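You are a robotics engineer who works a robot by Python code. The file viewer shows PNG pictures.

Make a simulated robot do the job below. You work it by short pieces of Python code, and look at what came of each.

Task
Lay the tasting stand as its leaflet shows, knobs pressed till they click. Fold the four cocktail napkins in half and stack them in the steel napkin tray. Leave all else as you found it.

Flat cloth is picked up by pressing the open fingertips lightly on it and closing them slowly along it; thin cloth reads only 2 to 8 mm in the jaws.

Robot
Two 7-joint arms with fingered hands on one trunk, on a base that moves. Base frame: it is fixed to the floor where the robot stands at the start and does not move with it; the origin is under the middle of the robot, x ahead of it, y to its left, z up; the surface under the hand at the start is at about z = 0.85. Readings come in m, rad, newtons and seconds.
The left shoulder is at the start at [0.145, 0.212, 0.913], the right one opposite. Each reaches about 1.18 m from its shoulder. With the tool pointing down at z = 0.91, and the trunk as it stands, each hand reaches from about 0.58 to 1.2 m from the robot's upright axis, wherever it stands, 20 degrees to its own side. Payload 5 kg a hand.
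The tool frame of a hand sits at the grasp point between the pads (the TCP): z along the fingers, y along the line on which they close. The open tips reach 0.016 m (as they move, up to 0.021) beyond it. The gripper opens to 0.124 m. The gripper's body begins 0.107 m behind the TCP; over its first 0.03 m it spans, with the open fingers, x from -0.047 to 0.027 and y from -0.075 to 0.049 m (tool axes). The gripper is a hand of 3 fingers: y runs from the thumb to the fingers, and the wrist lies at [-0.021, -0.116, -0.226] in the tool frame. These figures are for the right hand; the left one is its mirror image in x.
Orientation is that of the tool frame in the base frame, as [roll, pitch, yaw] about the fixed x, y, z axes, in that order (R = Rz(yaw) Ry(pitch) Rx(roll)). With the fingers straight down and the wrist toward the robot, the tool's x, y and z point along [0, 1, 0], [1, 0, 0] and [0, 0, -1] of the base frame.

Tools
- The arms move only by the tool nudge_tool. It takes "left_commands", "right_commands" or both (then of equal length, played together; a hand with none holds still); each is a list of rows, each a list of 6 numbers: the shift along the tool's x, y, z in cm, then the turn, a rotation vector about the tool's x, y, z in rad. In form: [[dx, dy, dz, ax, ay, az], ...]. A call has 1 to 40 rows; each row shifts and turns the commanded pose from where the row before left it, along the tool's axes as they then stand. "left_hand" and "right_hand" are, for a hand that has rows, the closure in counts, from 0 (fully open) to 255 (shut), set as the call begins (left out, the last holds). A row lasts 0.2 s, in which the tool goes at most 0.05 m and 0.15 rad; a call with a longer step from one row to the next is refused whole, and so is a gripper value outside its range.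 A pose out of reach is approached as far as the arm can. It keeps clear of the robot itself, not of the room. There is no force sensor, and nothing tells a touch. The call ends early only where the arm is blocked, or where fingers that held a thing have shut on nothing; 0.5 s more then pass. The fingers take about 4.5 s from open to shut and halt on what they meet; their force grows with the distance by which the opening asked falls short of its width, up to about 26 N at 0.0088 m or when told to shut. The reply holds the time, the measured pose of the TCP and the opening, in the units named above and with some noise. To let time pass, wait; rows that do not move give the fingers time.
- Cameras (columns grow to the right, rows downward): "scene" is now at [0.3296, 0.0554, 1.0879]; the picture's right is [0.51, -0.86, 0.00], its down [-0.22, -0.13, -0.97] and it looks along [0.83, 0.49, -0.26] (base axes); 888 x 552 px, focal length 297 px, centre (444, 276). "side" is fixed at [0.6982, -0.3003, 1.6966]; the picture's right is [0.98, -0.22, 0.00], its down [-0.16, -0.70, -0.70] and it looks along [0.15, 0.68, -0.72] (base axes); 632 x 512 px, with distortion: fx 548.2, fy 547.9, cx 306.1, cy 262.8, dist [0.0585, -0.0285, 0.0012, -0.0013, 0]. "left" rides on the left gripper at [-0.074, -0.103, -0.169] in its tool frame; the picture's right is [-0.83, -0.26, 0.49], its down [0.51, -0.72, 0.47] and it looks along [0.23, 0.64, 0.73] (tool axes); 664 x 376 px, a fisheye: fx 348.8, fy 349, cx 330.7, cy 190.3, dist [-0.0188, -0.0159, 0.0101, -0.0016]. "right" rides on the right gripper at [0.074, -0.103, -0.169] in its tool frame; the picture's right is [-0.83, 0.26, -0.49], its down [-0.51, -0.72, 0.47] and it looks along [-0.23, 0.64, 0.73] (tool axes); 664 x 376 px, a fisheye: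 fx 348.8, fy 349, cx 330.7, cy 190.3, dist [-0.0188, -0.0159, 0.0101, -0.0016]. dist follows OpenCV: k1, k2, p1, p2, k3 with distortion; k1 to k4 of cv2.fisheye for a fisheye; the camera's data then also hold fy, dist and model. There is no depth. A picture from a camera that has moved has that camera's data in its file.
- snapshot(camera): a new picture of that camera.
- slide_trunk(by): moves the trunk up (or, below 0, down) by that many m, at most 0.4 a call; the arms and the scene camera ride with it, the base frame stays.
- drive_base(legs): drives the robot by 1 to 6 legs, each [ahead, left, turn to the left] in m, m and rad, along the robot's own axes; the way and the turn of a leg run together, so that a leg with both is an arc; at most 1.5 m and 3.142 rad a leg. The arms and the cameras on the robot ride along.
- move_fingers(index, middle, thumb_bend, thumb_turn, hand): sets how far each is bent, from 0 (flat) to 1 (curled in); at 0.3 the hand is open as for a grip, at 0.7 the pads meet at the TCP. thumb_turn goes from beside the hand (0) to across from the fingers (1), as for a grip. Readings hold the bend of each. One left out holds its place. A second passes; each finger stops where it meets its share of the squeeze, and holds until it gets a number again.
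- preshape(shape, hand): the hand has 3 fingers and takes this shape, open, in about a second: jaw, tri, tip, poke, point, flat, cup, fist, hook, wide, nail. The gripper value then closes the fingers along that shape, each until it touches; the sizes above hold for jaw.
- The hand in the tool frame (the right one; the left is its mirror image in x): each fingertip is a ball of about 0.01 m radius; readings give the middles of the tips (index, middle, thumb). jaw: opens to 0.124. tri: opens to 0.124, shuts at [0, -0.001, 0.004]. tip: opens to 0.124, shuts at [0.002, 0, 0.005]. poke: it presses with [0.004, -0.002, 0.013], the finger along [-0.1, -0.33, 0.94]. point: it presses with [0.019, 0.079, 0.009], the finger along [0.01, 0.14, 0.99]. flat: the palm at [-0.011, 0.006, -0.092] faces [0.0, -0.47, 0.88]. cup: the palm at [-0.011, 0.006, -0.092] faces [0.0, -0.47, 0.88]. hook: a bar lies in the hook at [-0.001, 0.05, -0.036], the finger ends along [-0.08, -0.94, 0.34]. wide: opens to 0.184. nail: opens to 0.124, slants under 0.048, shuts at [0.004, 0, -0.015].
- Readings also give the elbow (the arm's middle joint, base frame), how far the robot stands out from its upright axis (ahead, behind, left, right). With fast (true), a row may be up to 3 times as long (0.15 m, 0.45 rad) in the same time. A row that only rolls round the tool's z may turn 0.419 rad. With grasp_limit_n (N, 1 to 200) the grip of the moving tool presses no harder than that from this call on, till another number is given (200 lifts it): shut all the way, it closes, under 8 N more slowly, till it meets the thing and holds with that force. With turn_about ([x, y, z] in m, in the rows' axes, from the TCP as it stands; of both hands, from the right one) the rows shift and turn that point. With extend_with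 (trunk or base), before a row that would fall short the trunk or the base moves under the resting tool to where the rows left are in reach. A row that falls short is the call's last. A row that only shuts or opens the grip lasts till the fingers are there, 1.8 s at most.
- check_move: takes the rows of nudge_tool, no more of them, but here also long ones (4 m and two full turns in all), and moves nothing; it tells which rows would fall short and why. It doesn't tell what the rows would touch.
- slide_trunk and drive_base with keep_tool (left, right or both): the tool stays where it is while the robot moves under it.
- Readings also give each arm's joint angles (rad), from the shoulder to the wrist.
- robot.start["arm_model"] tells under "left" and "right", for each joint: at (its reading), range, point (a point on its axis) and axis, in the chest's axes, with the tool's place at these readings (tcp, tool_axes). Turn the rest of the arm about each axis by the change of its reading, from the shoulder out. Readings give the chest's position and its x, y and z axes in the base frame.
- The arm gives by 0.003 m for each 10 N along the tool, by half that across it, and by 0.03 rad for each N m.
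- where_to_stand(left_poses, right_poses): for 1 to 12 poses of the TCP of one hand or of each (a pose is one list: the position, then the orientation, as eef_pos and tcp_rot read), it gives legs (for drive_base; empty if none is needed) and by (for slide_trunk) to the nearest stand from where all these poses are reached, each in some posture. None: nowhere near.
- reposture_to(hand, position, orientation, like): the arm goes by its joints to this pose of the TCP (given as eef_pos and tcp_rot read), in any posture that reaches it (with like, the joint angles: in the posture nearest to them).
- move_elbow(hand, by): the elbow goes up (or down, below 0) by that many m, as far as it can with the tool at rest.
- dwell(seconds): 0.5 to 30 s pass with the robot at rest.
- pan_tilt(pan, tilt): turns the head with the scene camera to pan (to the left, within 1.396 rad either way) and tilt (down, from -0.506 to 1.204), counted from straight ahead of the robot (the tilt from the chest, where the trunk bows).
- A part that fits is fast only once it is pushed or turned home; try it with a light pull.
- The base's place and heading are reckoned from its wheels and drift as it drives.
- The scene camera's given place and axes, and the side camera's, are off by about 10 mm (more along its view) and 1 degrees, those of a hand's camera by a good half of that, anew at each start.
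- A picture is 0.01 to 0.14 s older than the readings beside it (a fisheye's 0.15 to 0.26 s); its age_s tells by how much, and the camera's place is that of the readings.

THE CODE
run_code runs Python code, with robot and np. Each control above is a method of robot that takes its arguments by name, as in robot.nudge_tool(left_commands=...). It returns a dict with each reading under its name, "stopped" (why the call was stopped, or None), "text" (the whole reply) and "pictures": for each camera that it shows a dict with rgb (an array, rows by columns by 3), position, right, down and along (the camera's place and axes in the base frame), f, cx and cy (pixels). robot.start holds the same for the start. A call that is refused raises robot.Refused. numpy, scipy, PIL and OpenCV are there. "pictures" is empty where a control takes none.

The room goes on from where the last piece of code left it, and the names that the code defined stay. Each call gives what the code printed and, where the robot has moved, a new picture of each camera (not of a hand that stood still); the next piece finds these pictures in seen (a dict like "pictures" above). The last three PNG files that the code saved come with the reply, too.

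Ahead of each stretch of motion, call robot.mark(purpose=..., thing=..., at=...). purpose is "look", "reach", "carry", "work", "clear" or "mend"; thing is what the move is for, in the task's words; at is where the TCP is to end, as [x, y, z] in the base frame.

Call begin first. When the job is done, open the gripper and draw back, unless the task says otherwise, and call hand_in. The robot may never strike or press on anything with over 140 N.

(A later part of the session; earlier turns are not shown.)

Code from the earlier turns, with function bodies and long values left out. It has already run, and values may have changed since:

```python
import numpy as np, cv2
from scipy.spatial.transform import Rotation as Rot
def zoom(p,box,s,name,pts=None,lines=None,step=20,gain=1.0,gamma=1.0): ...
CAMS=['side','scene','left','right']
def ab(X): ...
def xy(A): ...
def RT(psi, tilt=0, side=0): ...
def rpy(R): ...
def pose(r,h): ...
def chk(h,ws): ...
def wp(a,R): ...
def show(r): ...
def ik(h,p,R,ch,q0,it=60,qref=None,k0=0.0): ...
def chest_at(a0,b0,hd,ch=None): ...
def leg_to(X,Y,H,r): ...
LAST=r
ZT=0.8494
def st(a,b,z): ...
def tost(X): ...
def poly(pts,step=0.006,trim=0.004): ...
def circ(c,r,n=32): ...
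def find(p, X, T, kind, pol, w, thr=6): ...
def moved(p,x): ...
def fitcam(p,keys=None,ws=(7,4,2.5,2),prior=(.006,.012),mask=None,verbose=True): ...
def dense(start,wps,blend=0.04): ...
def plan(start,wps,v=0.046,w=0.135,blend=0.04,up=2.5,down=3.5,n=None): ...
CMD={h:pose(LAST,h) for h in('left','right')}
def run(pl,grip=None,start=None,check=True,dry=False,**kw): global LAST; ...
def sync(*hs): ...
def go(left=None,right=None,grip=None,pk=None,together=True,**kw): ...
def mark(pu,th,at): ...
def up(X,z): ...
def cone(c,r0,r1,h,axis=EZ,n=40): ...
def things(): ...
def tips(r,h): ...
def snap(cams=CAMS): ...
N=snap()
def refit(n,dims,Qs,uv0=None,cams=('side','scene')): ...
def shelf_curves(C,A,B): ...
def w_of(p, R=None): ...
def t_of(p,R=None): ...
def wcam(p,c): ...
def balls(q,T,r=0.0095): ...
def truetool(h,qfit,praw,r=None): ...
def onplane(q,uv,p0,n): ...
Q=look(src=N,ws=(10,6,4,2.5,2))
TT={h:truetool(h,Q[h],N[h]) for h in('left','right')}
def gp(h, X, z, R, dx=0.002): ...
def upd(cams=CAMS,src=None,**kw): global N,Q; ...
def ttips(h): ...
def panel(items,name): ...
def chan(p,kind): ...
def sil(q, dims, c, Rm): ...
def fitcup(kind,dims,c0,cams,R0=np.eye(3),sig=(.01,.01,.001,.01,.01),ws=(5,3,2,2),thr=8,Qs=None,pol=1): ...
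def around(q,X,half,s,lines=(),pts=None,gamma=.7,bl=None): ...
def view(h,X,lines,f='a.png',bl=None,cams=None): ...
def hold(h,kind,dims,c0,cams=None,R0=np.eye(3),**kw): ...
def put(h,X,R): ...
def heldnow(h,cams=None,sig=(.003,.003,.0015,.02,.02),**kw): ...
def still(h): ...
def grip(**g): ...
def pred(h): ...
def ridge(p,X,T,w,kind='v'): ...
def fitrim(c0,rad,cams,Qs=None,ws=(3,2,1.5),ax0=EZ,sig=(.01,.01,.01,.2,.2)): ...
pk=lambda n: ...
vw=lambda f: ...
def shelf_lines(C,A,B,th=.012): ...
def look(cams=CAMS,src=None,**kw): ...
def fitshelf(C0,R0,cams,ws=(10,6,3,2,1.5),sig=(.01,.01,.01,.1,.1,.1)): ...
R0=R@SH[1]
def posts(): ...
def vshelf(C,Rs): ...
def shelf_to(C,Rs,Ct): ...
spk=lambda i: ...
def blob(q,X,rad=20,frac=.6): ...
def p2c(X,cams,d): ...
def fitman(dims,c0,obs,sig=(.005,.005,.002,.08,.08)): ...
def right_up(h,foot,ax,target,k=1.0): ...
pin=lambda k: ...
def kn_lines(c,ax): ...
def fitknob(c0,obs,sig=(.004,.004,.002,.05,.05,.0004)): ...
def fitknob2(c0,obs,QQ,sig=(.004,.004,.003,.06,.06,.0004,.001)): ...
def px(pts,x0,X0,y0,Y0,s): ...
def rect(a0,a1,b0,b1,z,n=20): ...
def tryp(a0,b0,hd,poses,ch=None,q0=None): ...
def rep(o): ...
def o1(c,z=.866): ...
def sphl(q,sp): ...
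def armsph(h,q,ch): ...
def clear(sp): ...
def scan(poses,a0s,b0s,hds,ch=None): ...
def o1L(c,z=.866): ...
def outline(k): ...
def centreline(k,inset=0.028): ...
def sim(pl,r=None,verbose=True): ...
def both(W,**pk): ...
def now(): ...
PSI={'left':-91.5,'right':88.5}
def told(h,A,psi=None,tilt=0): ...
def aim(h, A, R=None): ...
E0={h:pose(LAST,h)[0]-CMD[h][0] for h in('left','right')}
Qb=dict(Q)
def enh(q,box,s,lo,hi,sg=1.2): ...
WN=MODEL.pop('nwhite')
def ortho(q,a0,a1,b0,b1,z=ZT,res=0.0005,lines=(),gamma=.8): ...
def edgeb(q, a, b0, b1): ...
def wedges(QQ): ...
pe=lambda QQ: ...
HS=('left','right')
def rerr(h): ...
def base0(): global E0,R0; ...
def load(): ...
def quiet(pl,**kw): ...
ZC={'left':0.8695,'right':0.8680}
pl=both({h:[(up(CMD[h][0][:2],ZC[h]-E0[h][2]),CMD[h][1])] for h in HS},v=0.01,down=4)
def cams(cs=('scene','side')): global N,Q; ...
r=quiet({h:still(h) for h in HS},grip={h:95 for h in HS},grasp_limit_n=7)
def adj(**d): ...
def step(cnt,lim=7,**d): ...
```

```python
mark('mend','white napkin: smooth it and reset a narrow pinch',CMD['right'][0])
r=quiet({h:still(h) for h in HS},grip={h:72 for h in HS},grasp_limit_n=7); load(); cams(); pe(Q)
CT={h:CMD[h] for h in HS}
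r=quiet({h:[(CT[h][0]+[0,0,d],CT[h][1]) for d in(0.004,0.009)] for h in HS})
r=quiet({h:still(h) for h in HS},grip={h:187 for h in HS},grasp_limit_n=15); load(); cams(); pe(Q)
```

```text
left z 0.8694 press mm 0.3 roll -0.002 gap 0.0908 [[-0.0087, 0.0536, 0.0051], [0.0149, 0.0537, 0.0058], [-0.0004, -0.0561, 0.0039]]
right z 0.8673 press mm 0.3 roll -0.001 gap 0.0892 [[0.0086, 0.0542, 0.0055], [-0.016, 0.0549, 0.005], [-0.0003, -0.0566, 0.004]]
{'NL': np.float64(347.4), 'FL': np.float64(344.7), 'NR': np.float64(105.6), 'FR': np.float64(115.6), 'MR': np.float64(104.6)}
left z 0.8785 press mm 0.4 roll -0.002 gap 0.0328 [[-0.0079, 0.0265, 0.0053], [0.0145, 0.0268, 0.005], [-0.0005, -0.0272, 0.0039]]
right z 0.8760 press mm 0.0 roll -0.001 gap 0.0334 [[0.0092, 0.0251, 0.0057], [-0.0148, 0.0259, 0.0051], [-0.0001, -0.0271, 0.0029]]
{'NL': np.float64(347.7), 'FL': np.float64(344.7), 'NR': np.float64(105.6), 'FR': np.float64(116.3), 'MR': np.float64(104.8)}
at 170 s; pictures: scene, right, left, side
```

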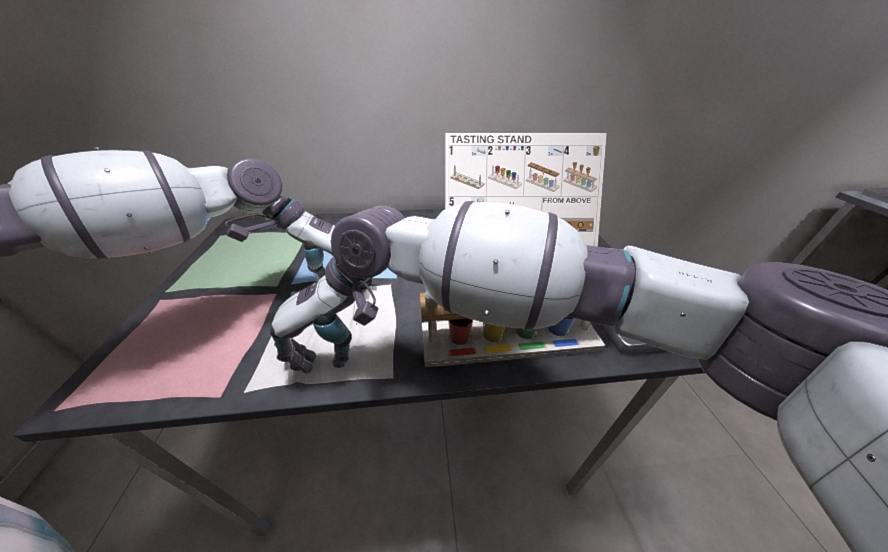

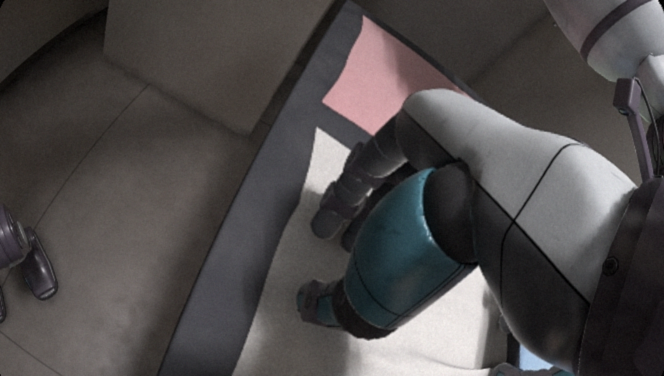

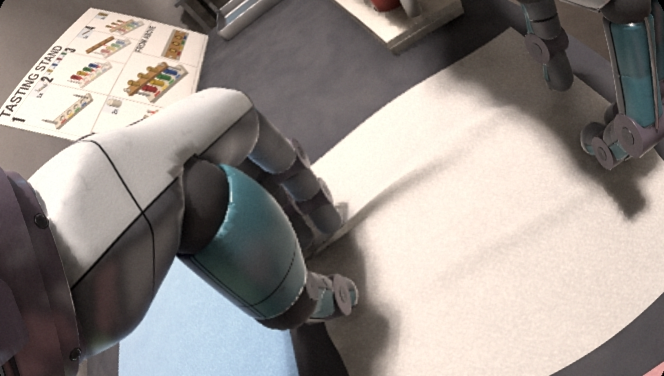

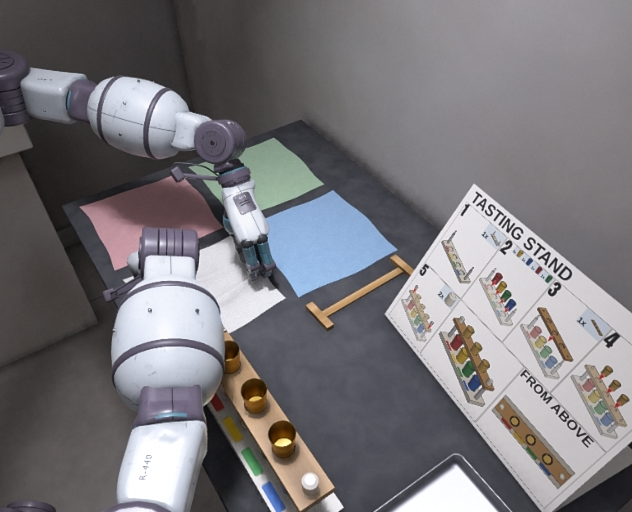

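```python
N=snap(CAMS)
def handcam(h):
    # hand camera from the told pose plus the offsets last measured at this spot
    q=dict(wcam(N[h],h)); return moved(q,XH[h])
XH={h:Qb[h]['_x'] for h in HS}
for h in HS: Q[h]=handcam(h); TT[h]=truetool(h,Q[h],N[h]); print(h,ab(TT[h][0]),np.round(ab(ttips(h)),4))
tipl=[cone(up(c[:2],ZT),.01,.01,0)[0] for h in HS for c in ttips(h)]
panel([ortho(Q[c],.62,.92,.08,.37,lines=[WN[0]]+tipl,gamma=1.3) for c in('left','side','right')],'a.png')
panel([zoom(Q['left'],(270,150,420,330),6,'/tmp/t.bmp',gamma=.8),zoom(Q['side'],(215,240,300,320),11,'/tmp/t.bmp',gamma=1.2)],'b.png')
```

```text
left [0.868  0.2211 0.8764] [[0.8593 0.1947 0.8715]
 [0.8817 0.1938 0.8718]
 [0.8683 0.2482 0.872 ]]
right [0.6704 0.2261 0.8738] [[0.6621 0.2516 0.8683]
 [0.6861 0.2515 0.8689]
 [0.6695 0.1991 0.8706]]
at 170 s; pictures: a.png, b.png
```

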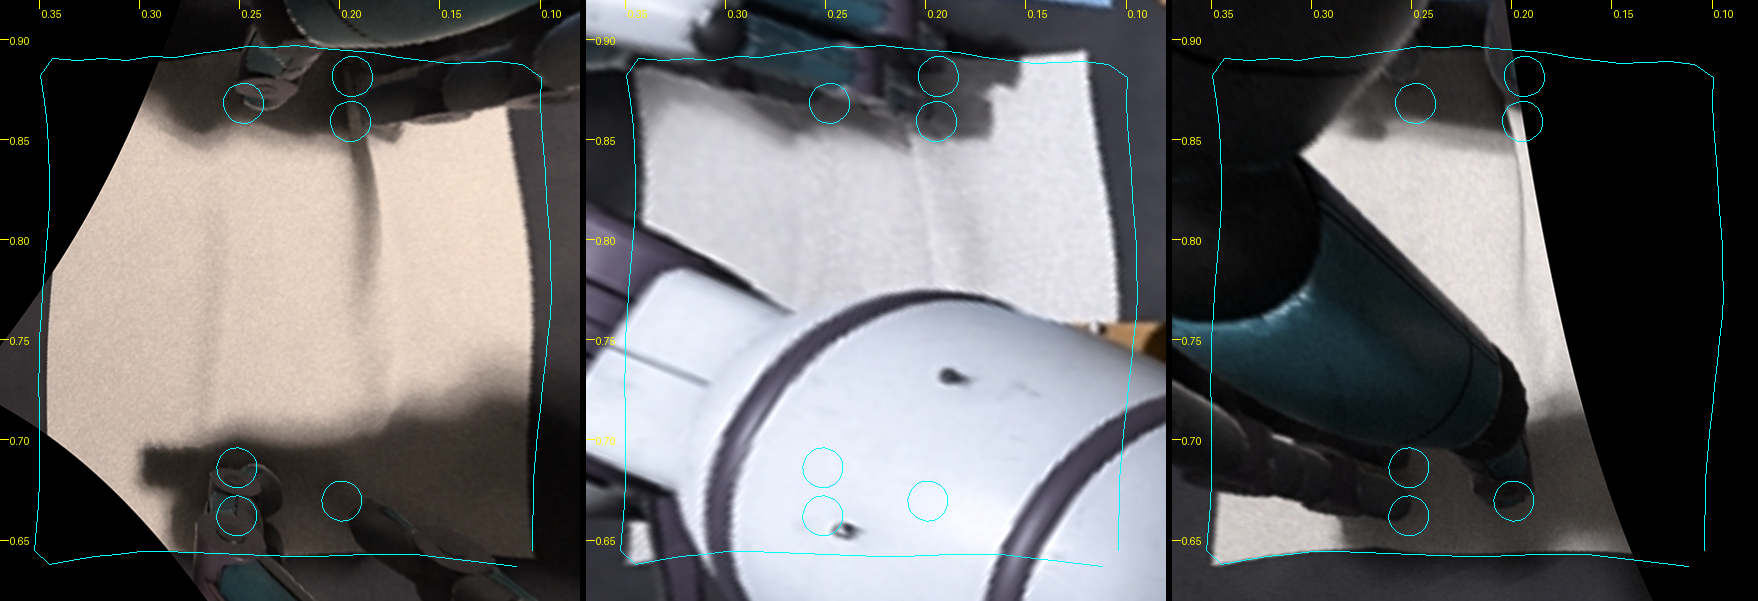

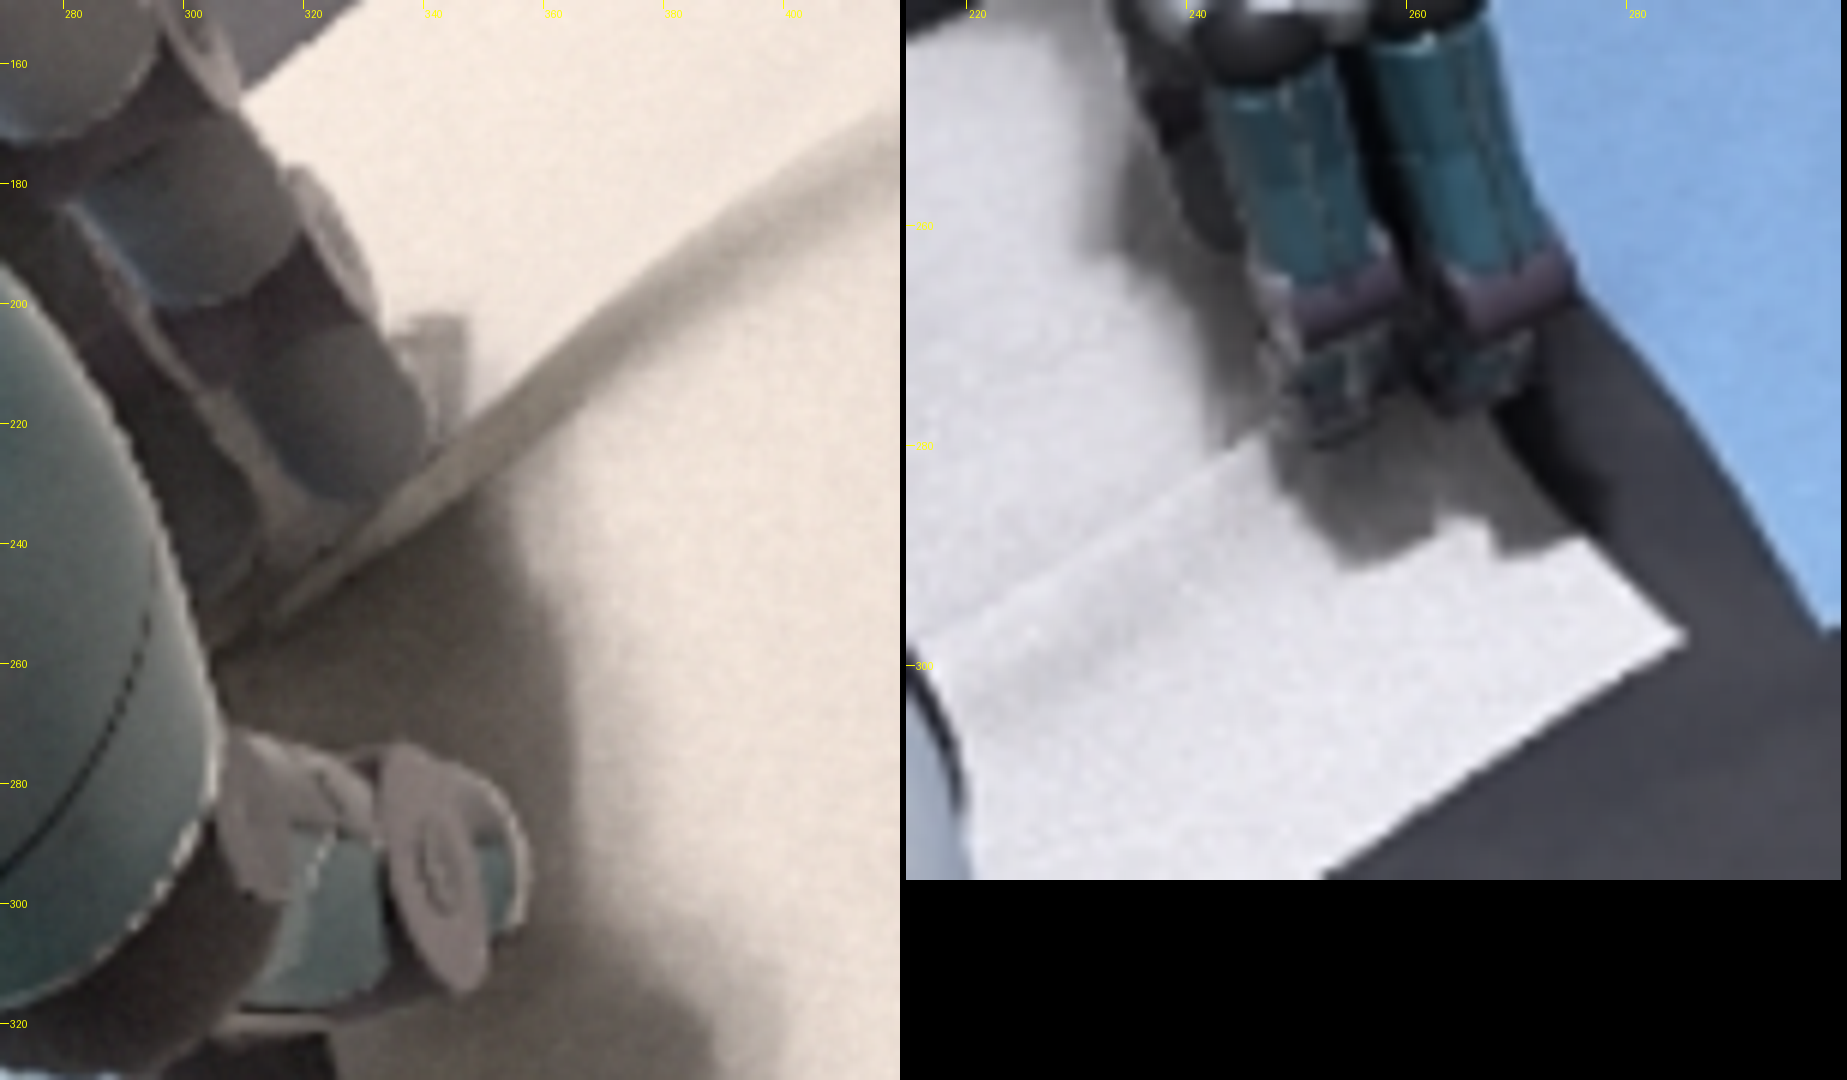

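```python
def RTt(h,tilt): return t_of(np.zeros(3),RT(PSI[h],tilt))[1]
pL=CT['left'][0].copy()
def zc(h,z,p): return up(p[:2],z-E0[h][2])
mark('mend','white napkin: stroke out the pleat',pL)
Rl=RTt('left',0.3)
r=quiet({'left':[(zc('left',z,pL)+xy(np.array([0,-0.003,0])),Rl) for z in(0.874,0.871,0.8692)]}); load()
p1=CMD['left'][0]
r=quiet({'left':[(p1+xy(np.array([0,-d,0])),Rl) for d in(0.003,0.007,0.011,0.015)]}); load(); cams(); pe(Q)
```

```text
left z 0.8702 press mm 1.0 roll -0.0035 gap 0.0338 [[-0.0079, 0.0265, 0.0053], [0.0145, 0.0268, 0.005], [0.0005, -0.0277, 0.004]]
right z 0.8760 press mm 0.0 roll -0.001 gap 0.0346 [[0.0087, 0.0263, 0.0051], [-0.0146, 0.0257, 0.0038], [-0.0001, -0.0271, 0.0029]]
left z 0.8699 press mm 0.7 roll -0.0015 gap 0.0338 [[-0.0079, 0.0265, 0.0053], [0.0145, 0.0268, 0.005], [0.0005, -0.0277, 0.004]]
right z 0.8760 press mm 0.0 roll -0.001 gap 0.0346 [[0.0087, 0.0263, 0.0051], [-0.0146, 0.0257, 0.0038], [-0.0001, -0.0271, 0.0029]]
{'NL': np.float64(347.4), 'FL': np.float64(344.7), 'NR': np.float64(105.6), 'FR': np.float64(116.3), 'MR': np.float64(104.8)}
at 172 s; pictures: scene, left, side
```

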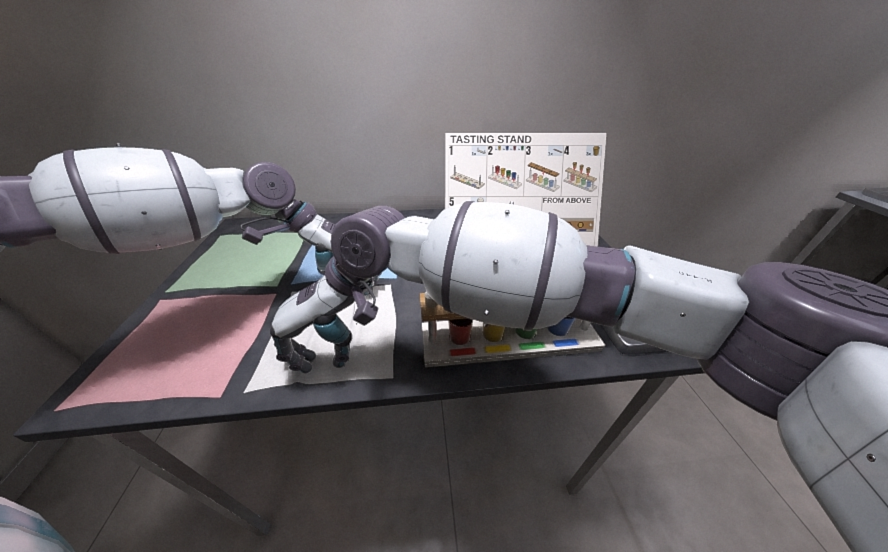

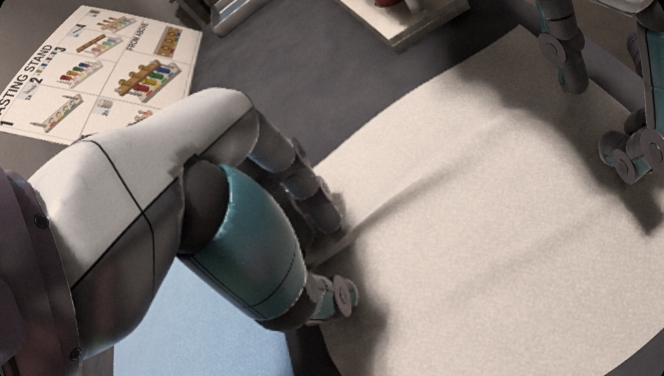

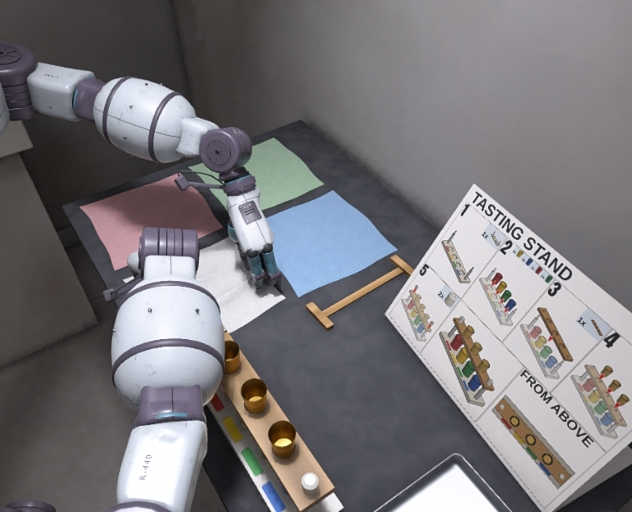

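```python
Qs=dict(Q)
def hands():
    global N
    N=snap(CAMS); 
    import io,contextlib
    with contextlib.redirect_stdout(io.StringIO()): Q.update(look(('scene','side'),src=N,ws=(5,3,2)))
    for h in HS: Q[h]=handcam(h); TT[h]=truetool(h,Q[h],N[h])
    return [cone(up(c[:2],ZT),.01,.01,0)[0] for h in HS for c in ttips(h)]
tipl=hands()
panel([ortho(Q[c],.62,.92,.08,.37,lines=[WN[0]]+tipl,gamma=1.3) for c in('left','side','right')],'a.png')
panel([zoom(Q['left'],(270,150,420,330),6,'/tmp/t.bmp',gamma=.8),zoom(Q['side'],(215,240,300,320),11,'/tmp/t.bmp',gamma=1.2)],'b.png')
```

```text
at 172 s; pictures: a.png, b.png
```

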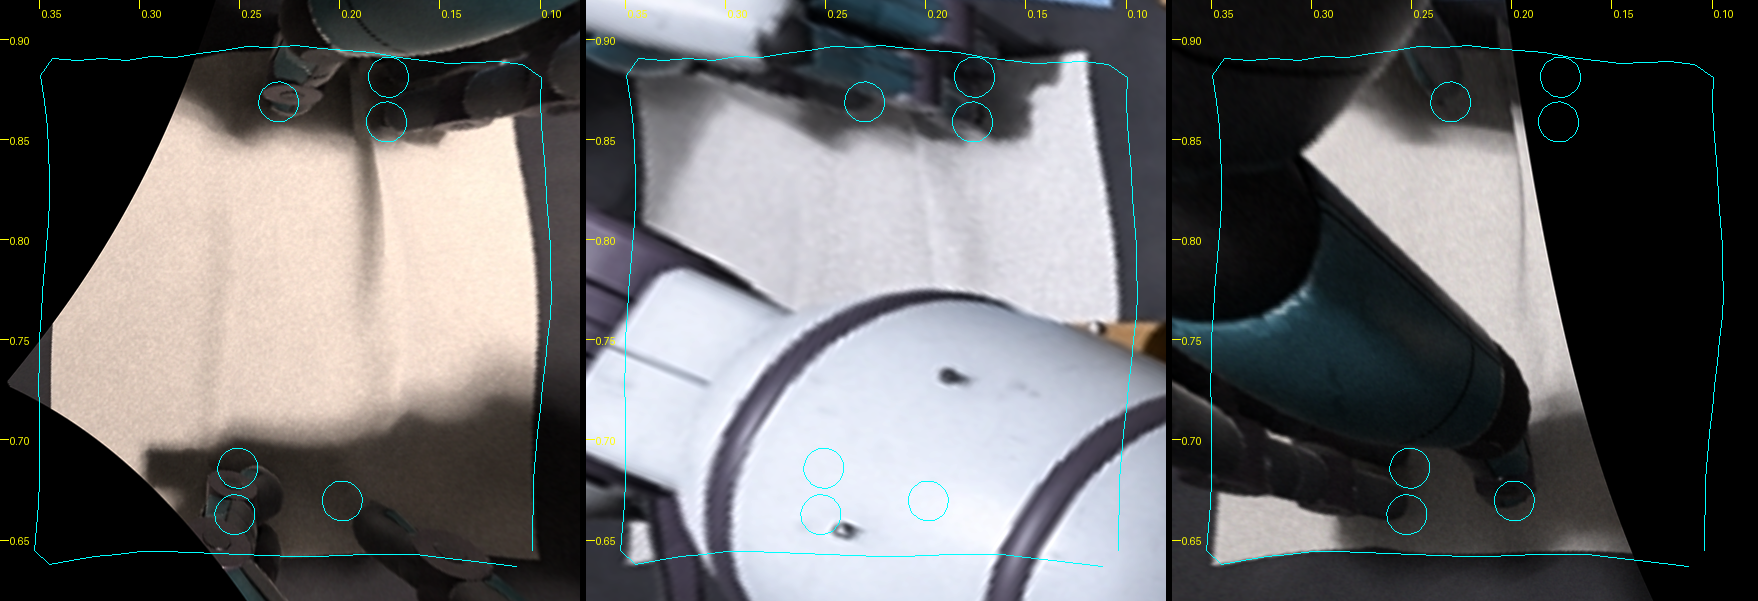

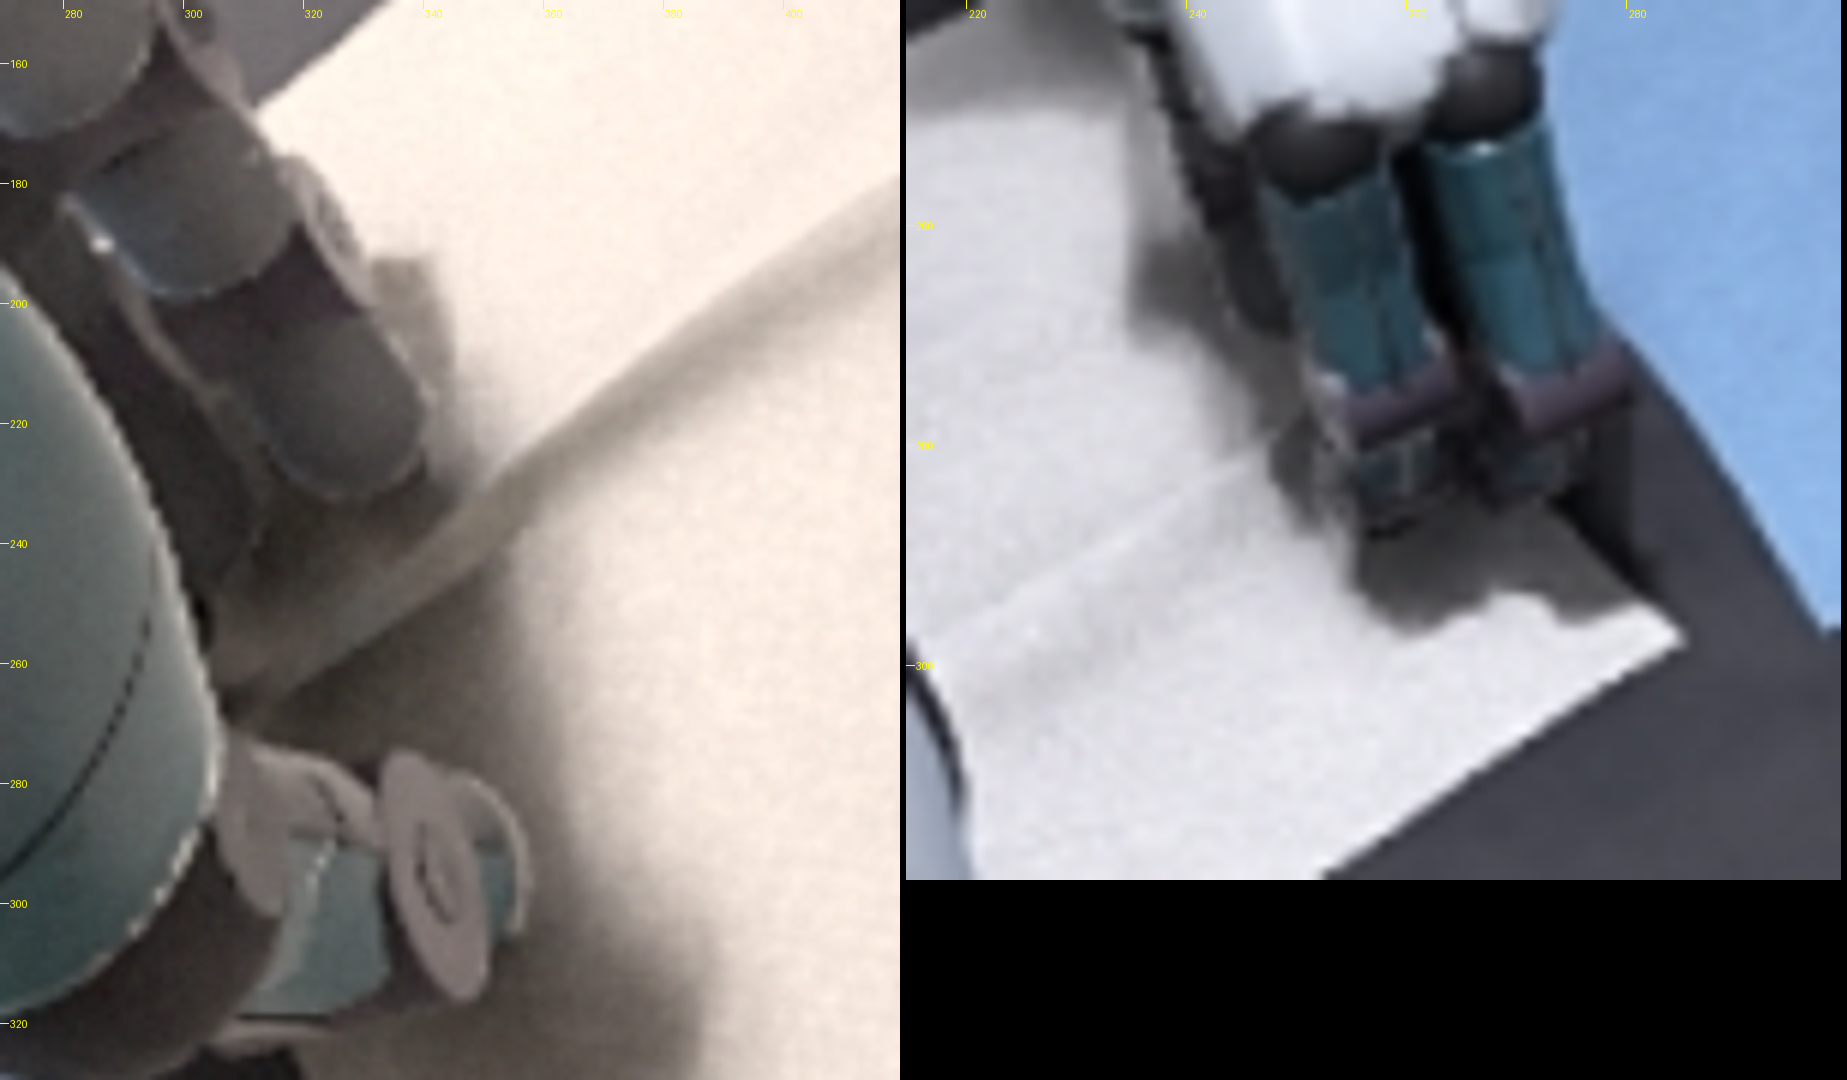

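```python
p1=CMD['left'][0]-[0,0,0.0008]
r=quiet({'left':[(p1,Rl)]}); load()
r=quiet({'left':[(p1+xy(np.array([0,-d,0])),Rl) for d in(0.002,0.004,0.006)]}); load(); cams(); pe(Q)
```

```text
left z 0.8694 press mm 1.0 roll -0.0035 gap 0.0338 [[-0.0079, 0.0265, 0.0053], [0.0145, 0.0268, 0.005], [0.0005, -0.0277, 0.004]]
right z 0.8760 press mm 0.0 roll -0.001 gap 0.0346 [[0.0087, 0.0263, 0.0051], [-0.0146, 0.0257, 0.0038], [-0.0001, -0.0271, 0.0029]]
left z 0.8692 press mm 0.8 roll -0.0014 gap 0.034 [[-0.0079, 0.0265, 0.0053], [0.0145, 0.0268, 0.005], [0.0005, -0.0277, 0.004]]
right z 0.8759 press mm -0.1 roll -0.001 gap 0.0346 [[0.0087, 0.0263, 0.0051], [-0.0146, 0.0257, 0.0038], [-0.0001, -0.0271, 0.0029]]
{'NL': np.float64(347.7), 'FL': np.float64(344.7), 'NR': np.float64(105.6), 'FR': np.float64(116.3), 'MR': np.float64(104.8)}
at 173 s; pictures: scene, left, side
```

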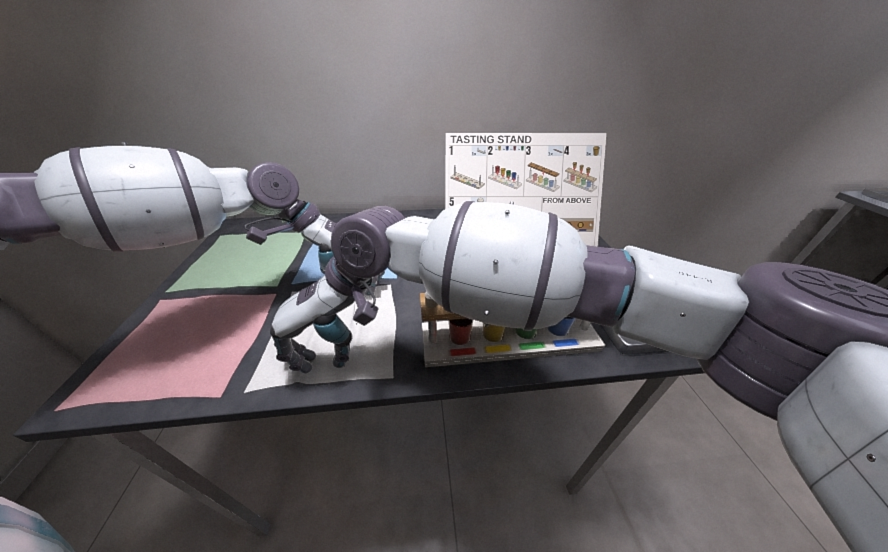

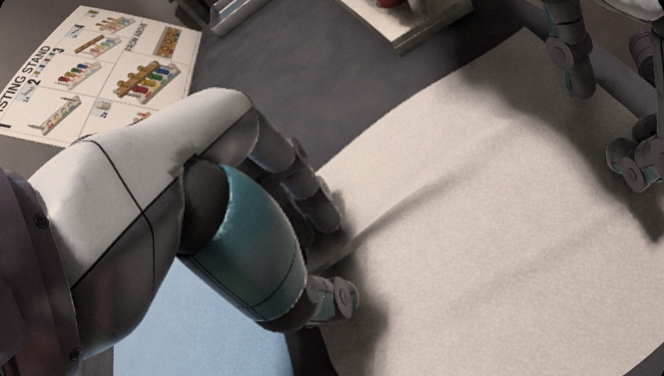

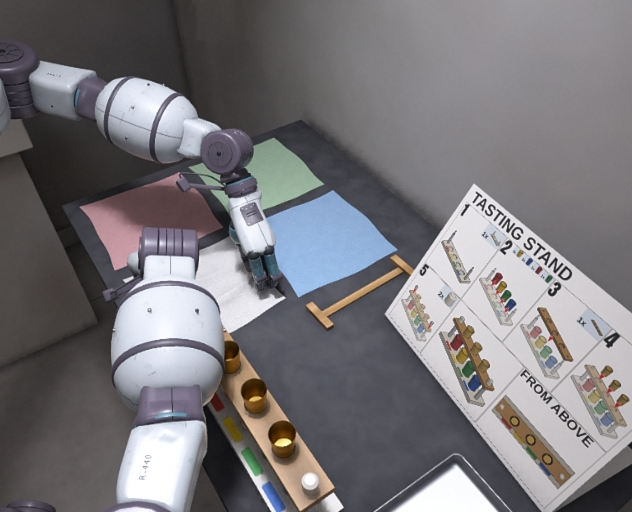

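```python
Rl=RTt('left',-2.2); p1=CMD['left'][0]-[0,0,0.0005]
r=quiet({'left':[(p1,Rl)]}); load()
r=quiet({'left':[(p1+xy(np.array([0,-d,0])),Rl) for d in(0.002,0.005,0.008)]}); load(); cams(); pe(Q)
```

```text
left z 0.8697 press mm 1.8 roll -0.0017 gap 0.0336 [[-0.0081, 0.0256, 0.0038], [0.0149, 0.0262, 0.0038], [-0.0004, -0.0276, 0.0044]]
right z 0.8760 press mm 0.0 roll -0.001 gap 0.0346 [[0.0087, 0.0263, 0.0051], [-0.0146, 0.0257, 0.0038], [-0.0001, -0.0271, 0.0029]]
left z 0.8696 press mm 1.7 roll -0.0017 gap 0.0318 [[-0.0086, 0.0236, 0.0055], [0.0149, 0.0262, 0.0038], [-0.0004, -0.0276, 0.0044]]
right z 0.8761 press mm 0.1 roll -0.001 gap 0.0346 [[0.0087, 0.0263, 0.0051], [-0.0146, 0.0257, 0.0038], [-0.0001, -0.0271, 0.0029]]
{'NL': np.float64(347.7), 'FL': np.float64(344.7), 'NR': np.float64(105.6), 'FR': np.float64(114.8), 'MR': np.float64(104.3)}
at 175 s; pictures: scene, left, side
```

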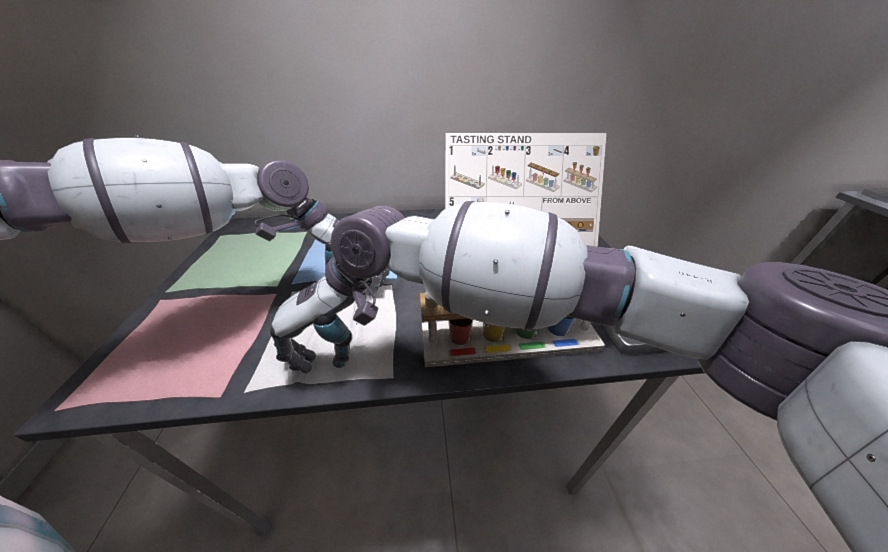

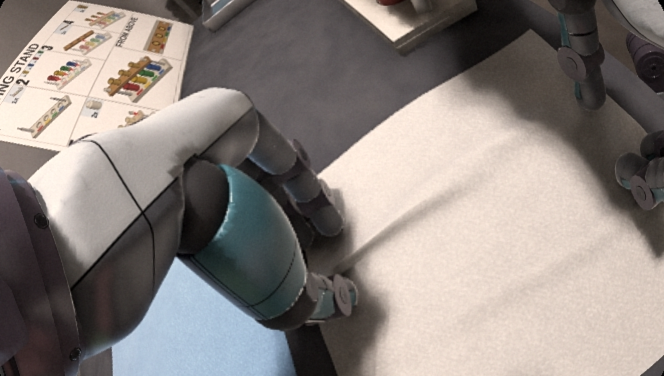

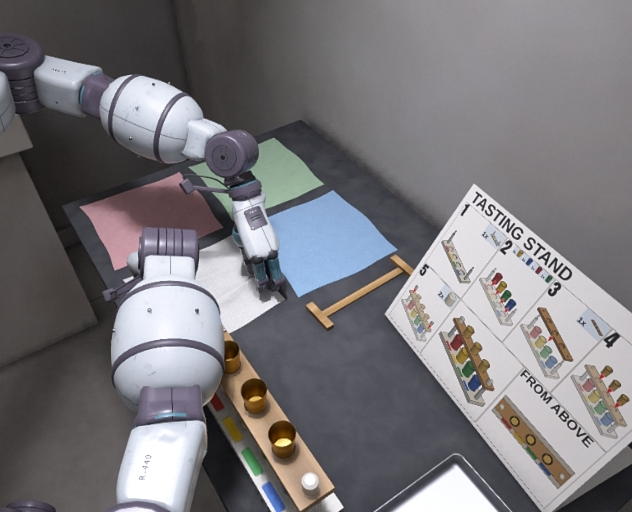

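```python
tipl=hands()
panel([zoom(Q['scene'],(265,320,365,385),10,'/tmp/t.bmp',gamma=.5,lines=balls(Q['scene'],ttips('right'))),zoom(Q['left'],(560,40,664,230),5,'/tmp/t.bmp',gamma=.45)],'a.png')
panel([zoom(Q['left'],(280,180,380,330),7,'/tmp/t.bmp',gamma=.6,lines=balls(Q['left'],ttips('left'))),ortho(Q['left'],.70,.92,.08,.33,res=.0003,lines=[WN[0]]+tipl,gamma=.9)],'b.png')
```

```text
at 175 s; pictures: a.png, b.png
```

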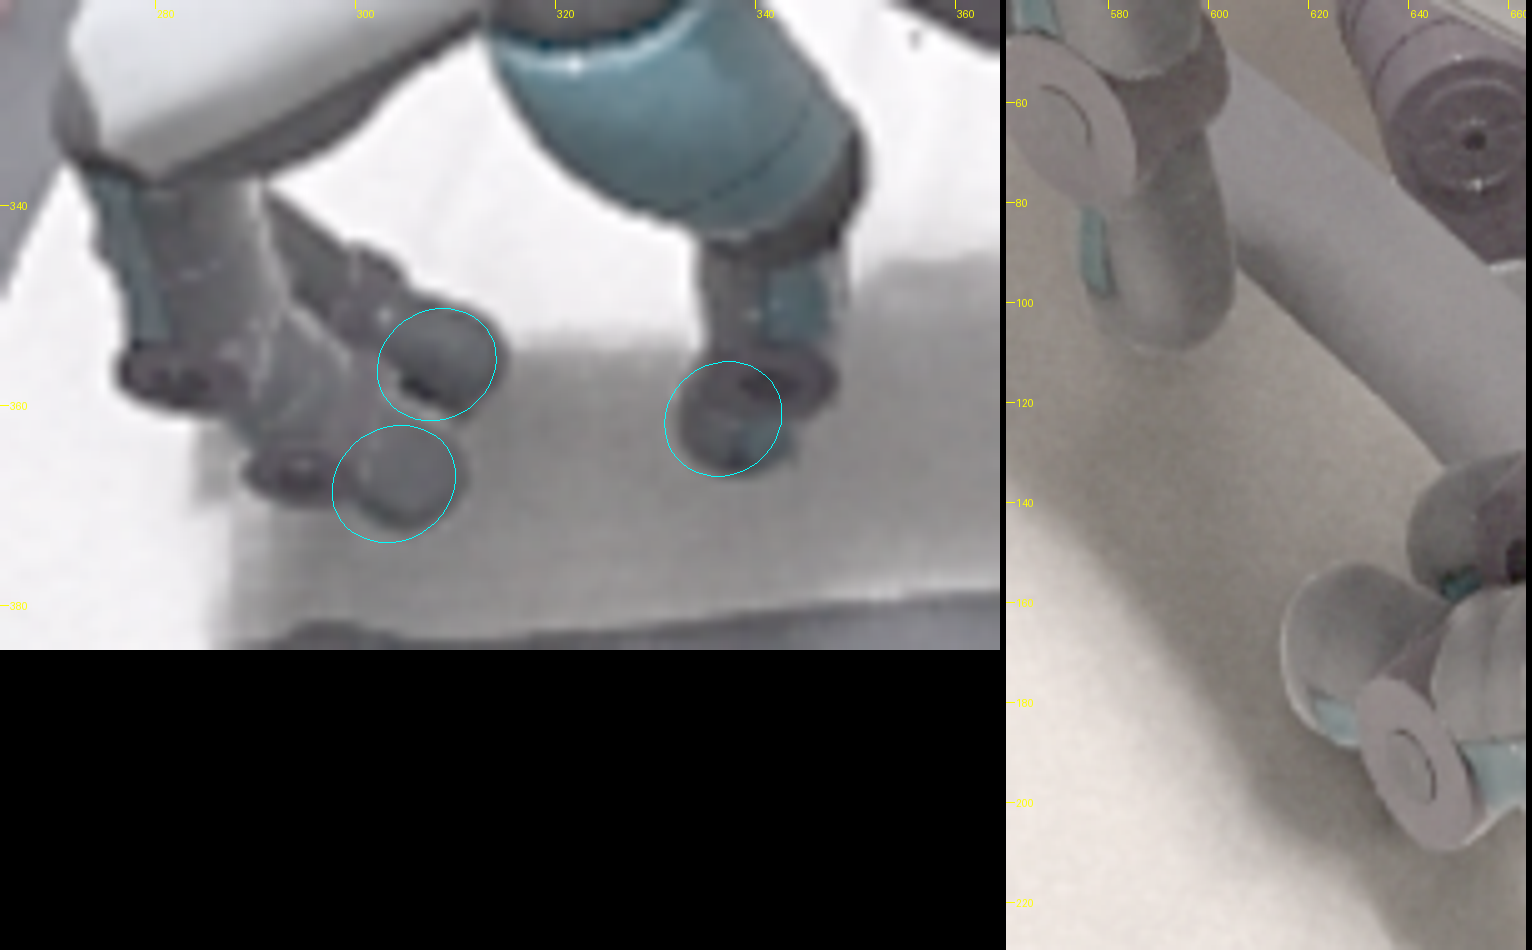

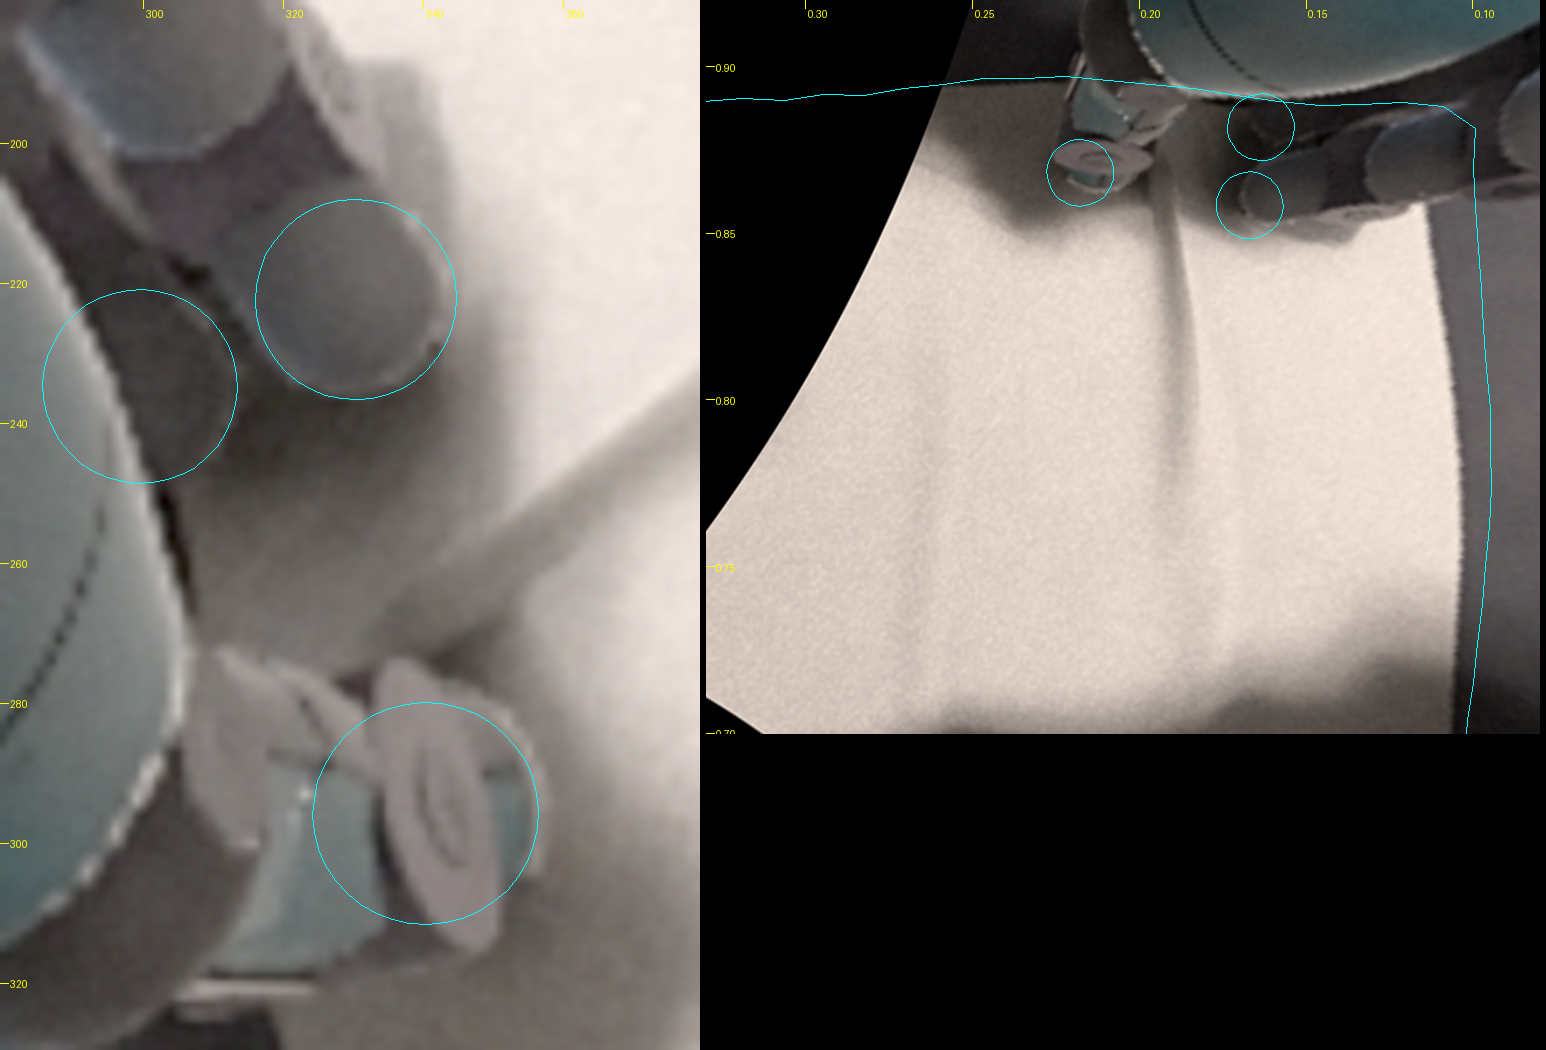

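```python
mark('mend','white napkin: set the wide pinch on the centre line',CT['right'][0])
CT['left']=(CT['left'][0]+xy(np.array([-0.002,0.009,0])),CT['left'][1])
pl={'left':plan(CMD['left'],[(CMD['left'][0]+[0,0,0.02],CT['left'][1],0.008),(CT['left'][0]+[0,0,0.018],CT['left'][1])],v=0.012)}
r=quiet(pl)
r=quiet({h:still(h) for h in HS},grip={h:95 for h in HS},grasp_limit_n=7); load()
r=quiet(both({h:[CT[h]] for h in HS},v=0.008,down=3)); load(); cams(); pe(Q)
mark('work','white napkin: gather it between the fingertips',CMD['right'][0])
step(118)
```

```text
left z 0.8879 press mm 0.8 roll 0.0019 gap 0.0762 [[-0.0095, 0.0477, 0.0054], [0.0143, 0.0479, 0.0042], [-0.0004, -0.0501, 0.0035]]
right z 0.8760 press mm 0.0 roll -0.001 gap 0.0752 [[0.0092, 0.0482, 0.0056], [-0.0158, 0.0489, 0.0043], [0.0, -0.0497, 0.0031]]
left z 0.8699 press mm 0.8 roll 0.0019 gap 0.0762 [[-0.0095, 0.0477, 0.0054], [0.0143, 0.0479, 0.0042], [-0.0004, -0.0501, 0.0035]]
right z 0.8672 press mm 0.2 roll -0.001 gap 0.0754 [[0.0092, 0.0482, 0.0056], [-0.0158, 0.0489, 0.0043], [0.0, -0.0497, 0.0031]]
{'NL': np.float64(347.7), 'FL': np.float64(344.9), 'NR': np.float64(105.6), 'FR': np.float64(108.1), 'MR': np.float64(101.5)}
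STOPPED stopped in row 1 (right hand): the held thing left the tool; the commanded pose is now the measured one
t 180.8
left z 0.8701 press mm 1.0 roll 0.0019 gap 0.0564 [[-0.0091, 0.0372, 0.0047], [0.0154, 0.0393, 0.0046], [-0.0015, -0.0377, 0.0027]]
right z 0.8673 press mm 0.3 roll -0.003 gap 0.0656 [[0.0089, 0.0419, 0.0054], [-0.0146, 0.0426, 0.0044], [0.0004, -0.0437, 0.0031]]
{'NL': np.float64(347.7), 'FL': np.float64(330.6), 'NR': np.float64(108.6), 'FR': np.float64(117.8), 'MR': np.float64(106.3)}
at 181 s; pictures: scene, right, left, side
```

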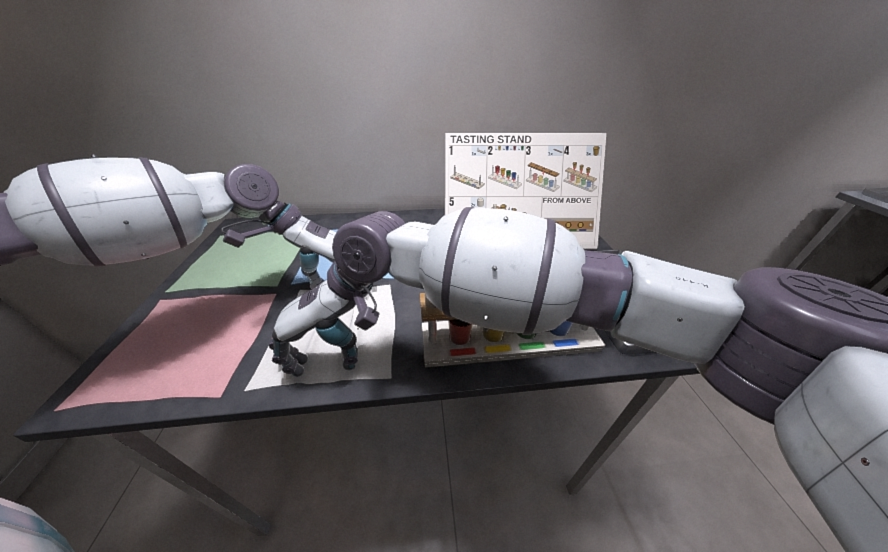

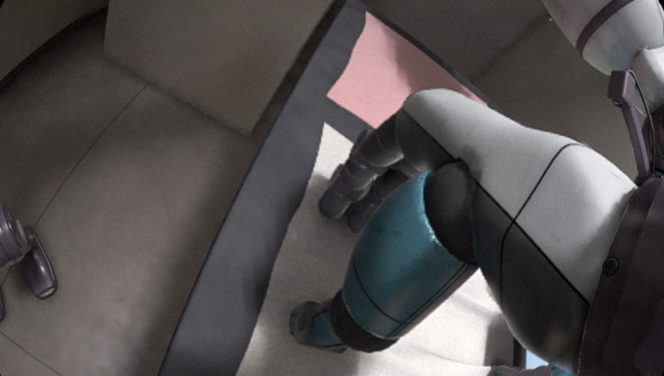

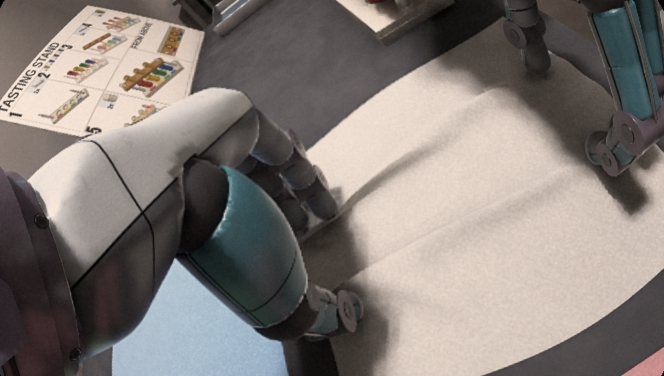

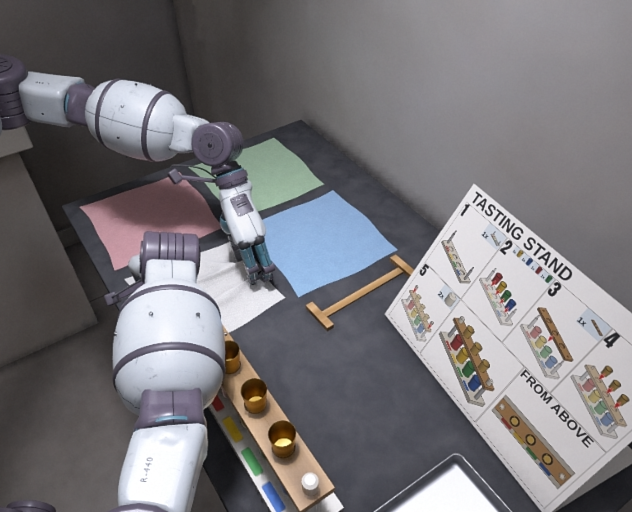

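```python
sync(); base0()
step(152)
```

```text
t 182.1
left z 0.8697 press mm -0.4 roll 0.0 gap 0.043 [[-0.0087, 0.0293, 0.0052], [0.0147, 0.0312, 0.005], [0.0003, -0.0299, 0.003]]
right z 0.8674 press mm 0.1 roll 0.0 gap 0.0438 [[0.0094, 0.029, 0.0052], [-0.0147, 0.0325, 0.0036], [-0.0008, -0.0301, 0.0025]]
{'NL': np.float64(340.7), 'FL': np.float64(322.9), 'NR': np.float64(116.8), 'FR': np.float64(121.4), 'MR': np.float64(111.3)}
at 182 s; pictures: scene, right, left, side
```

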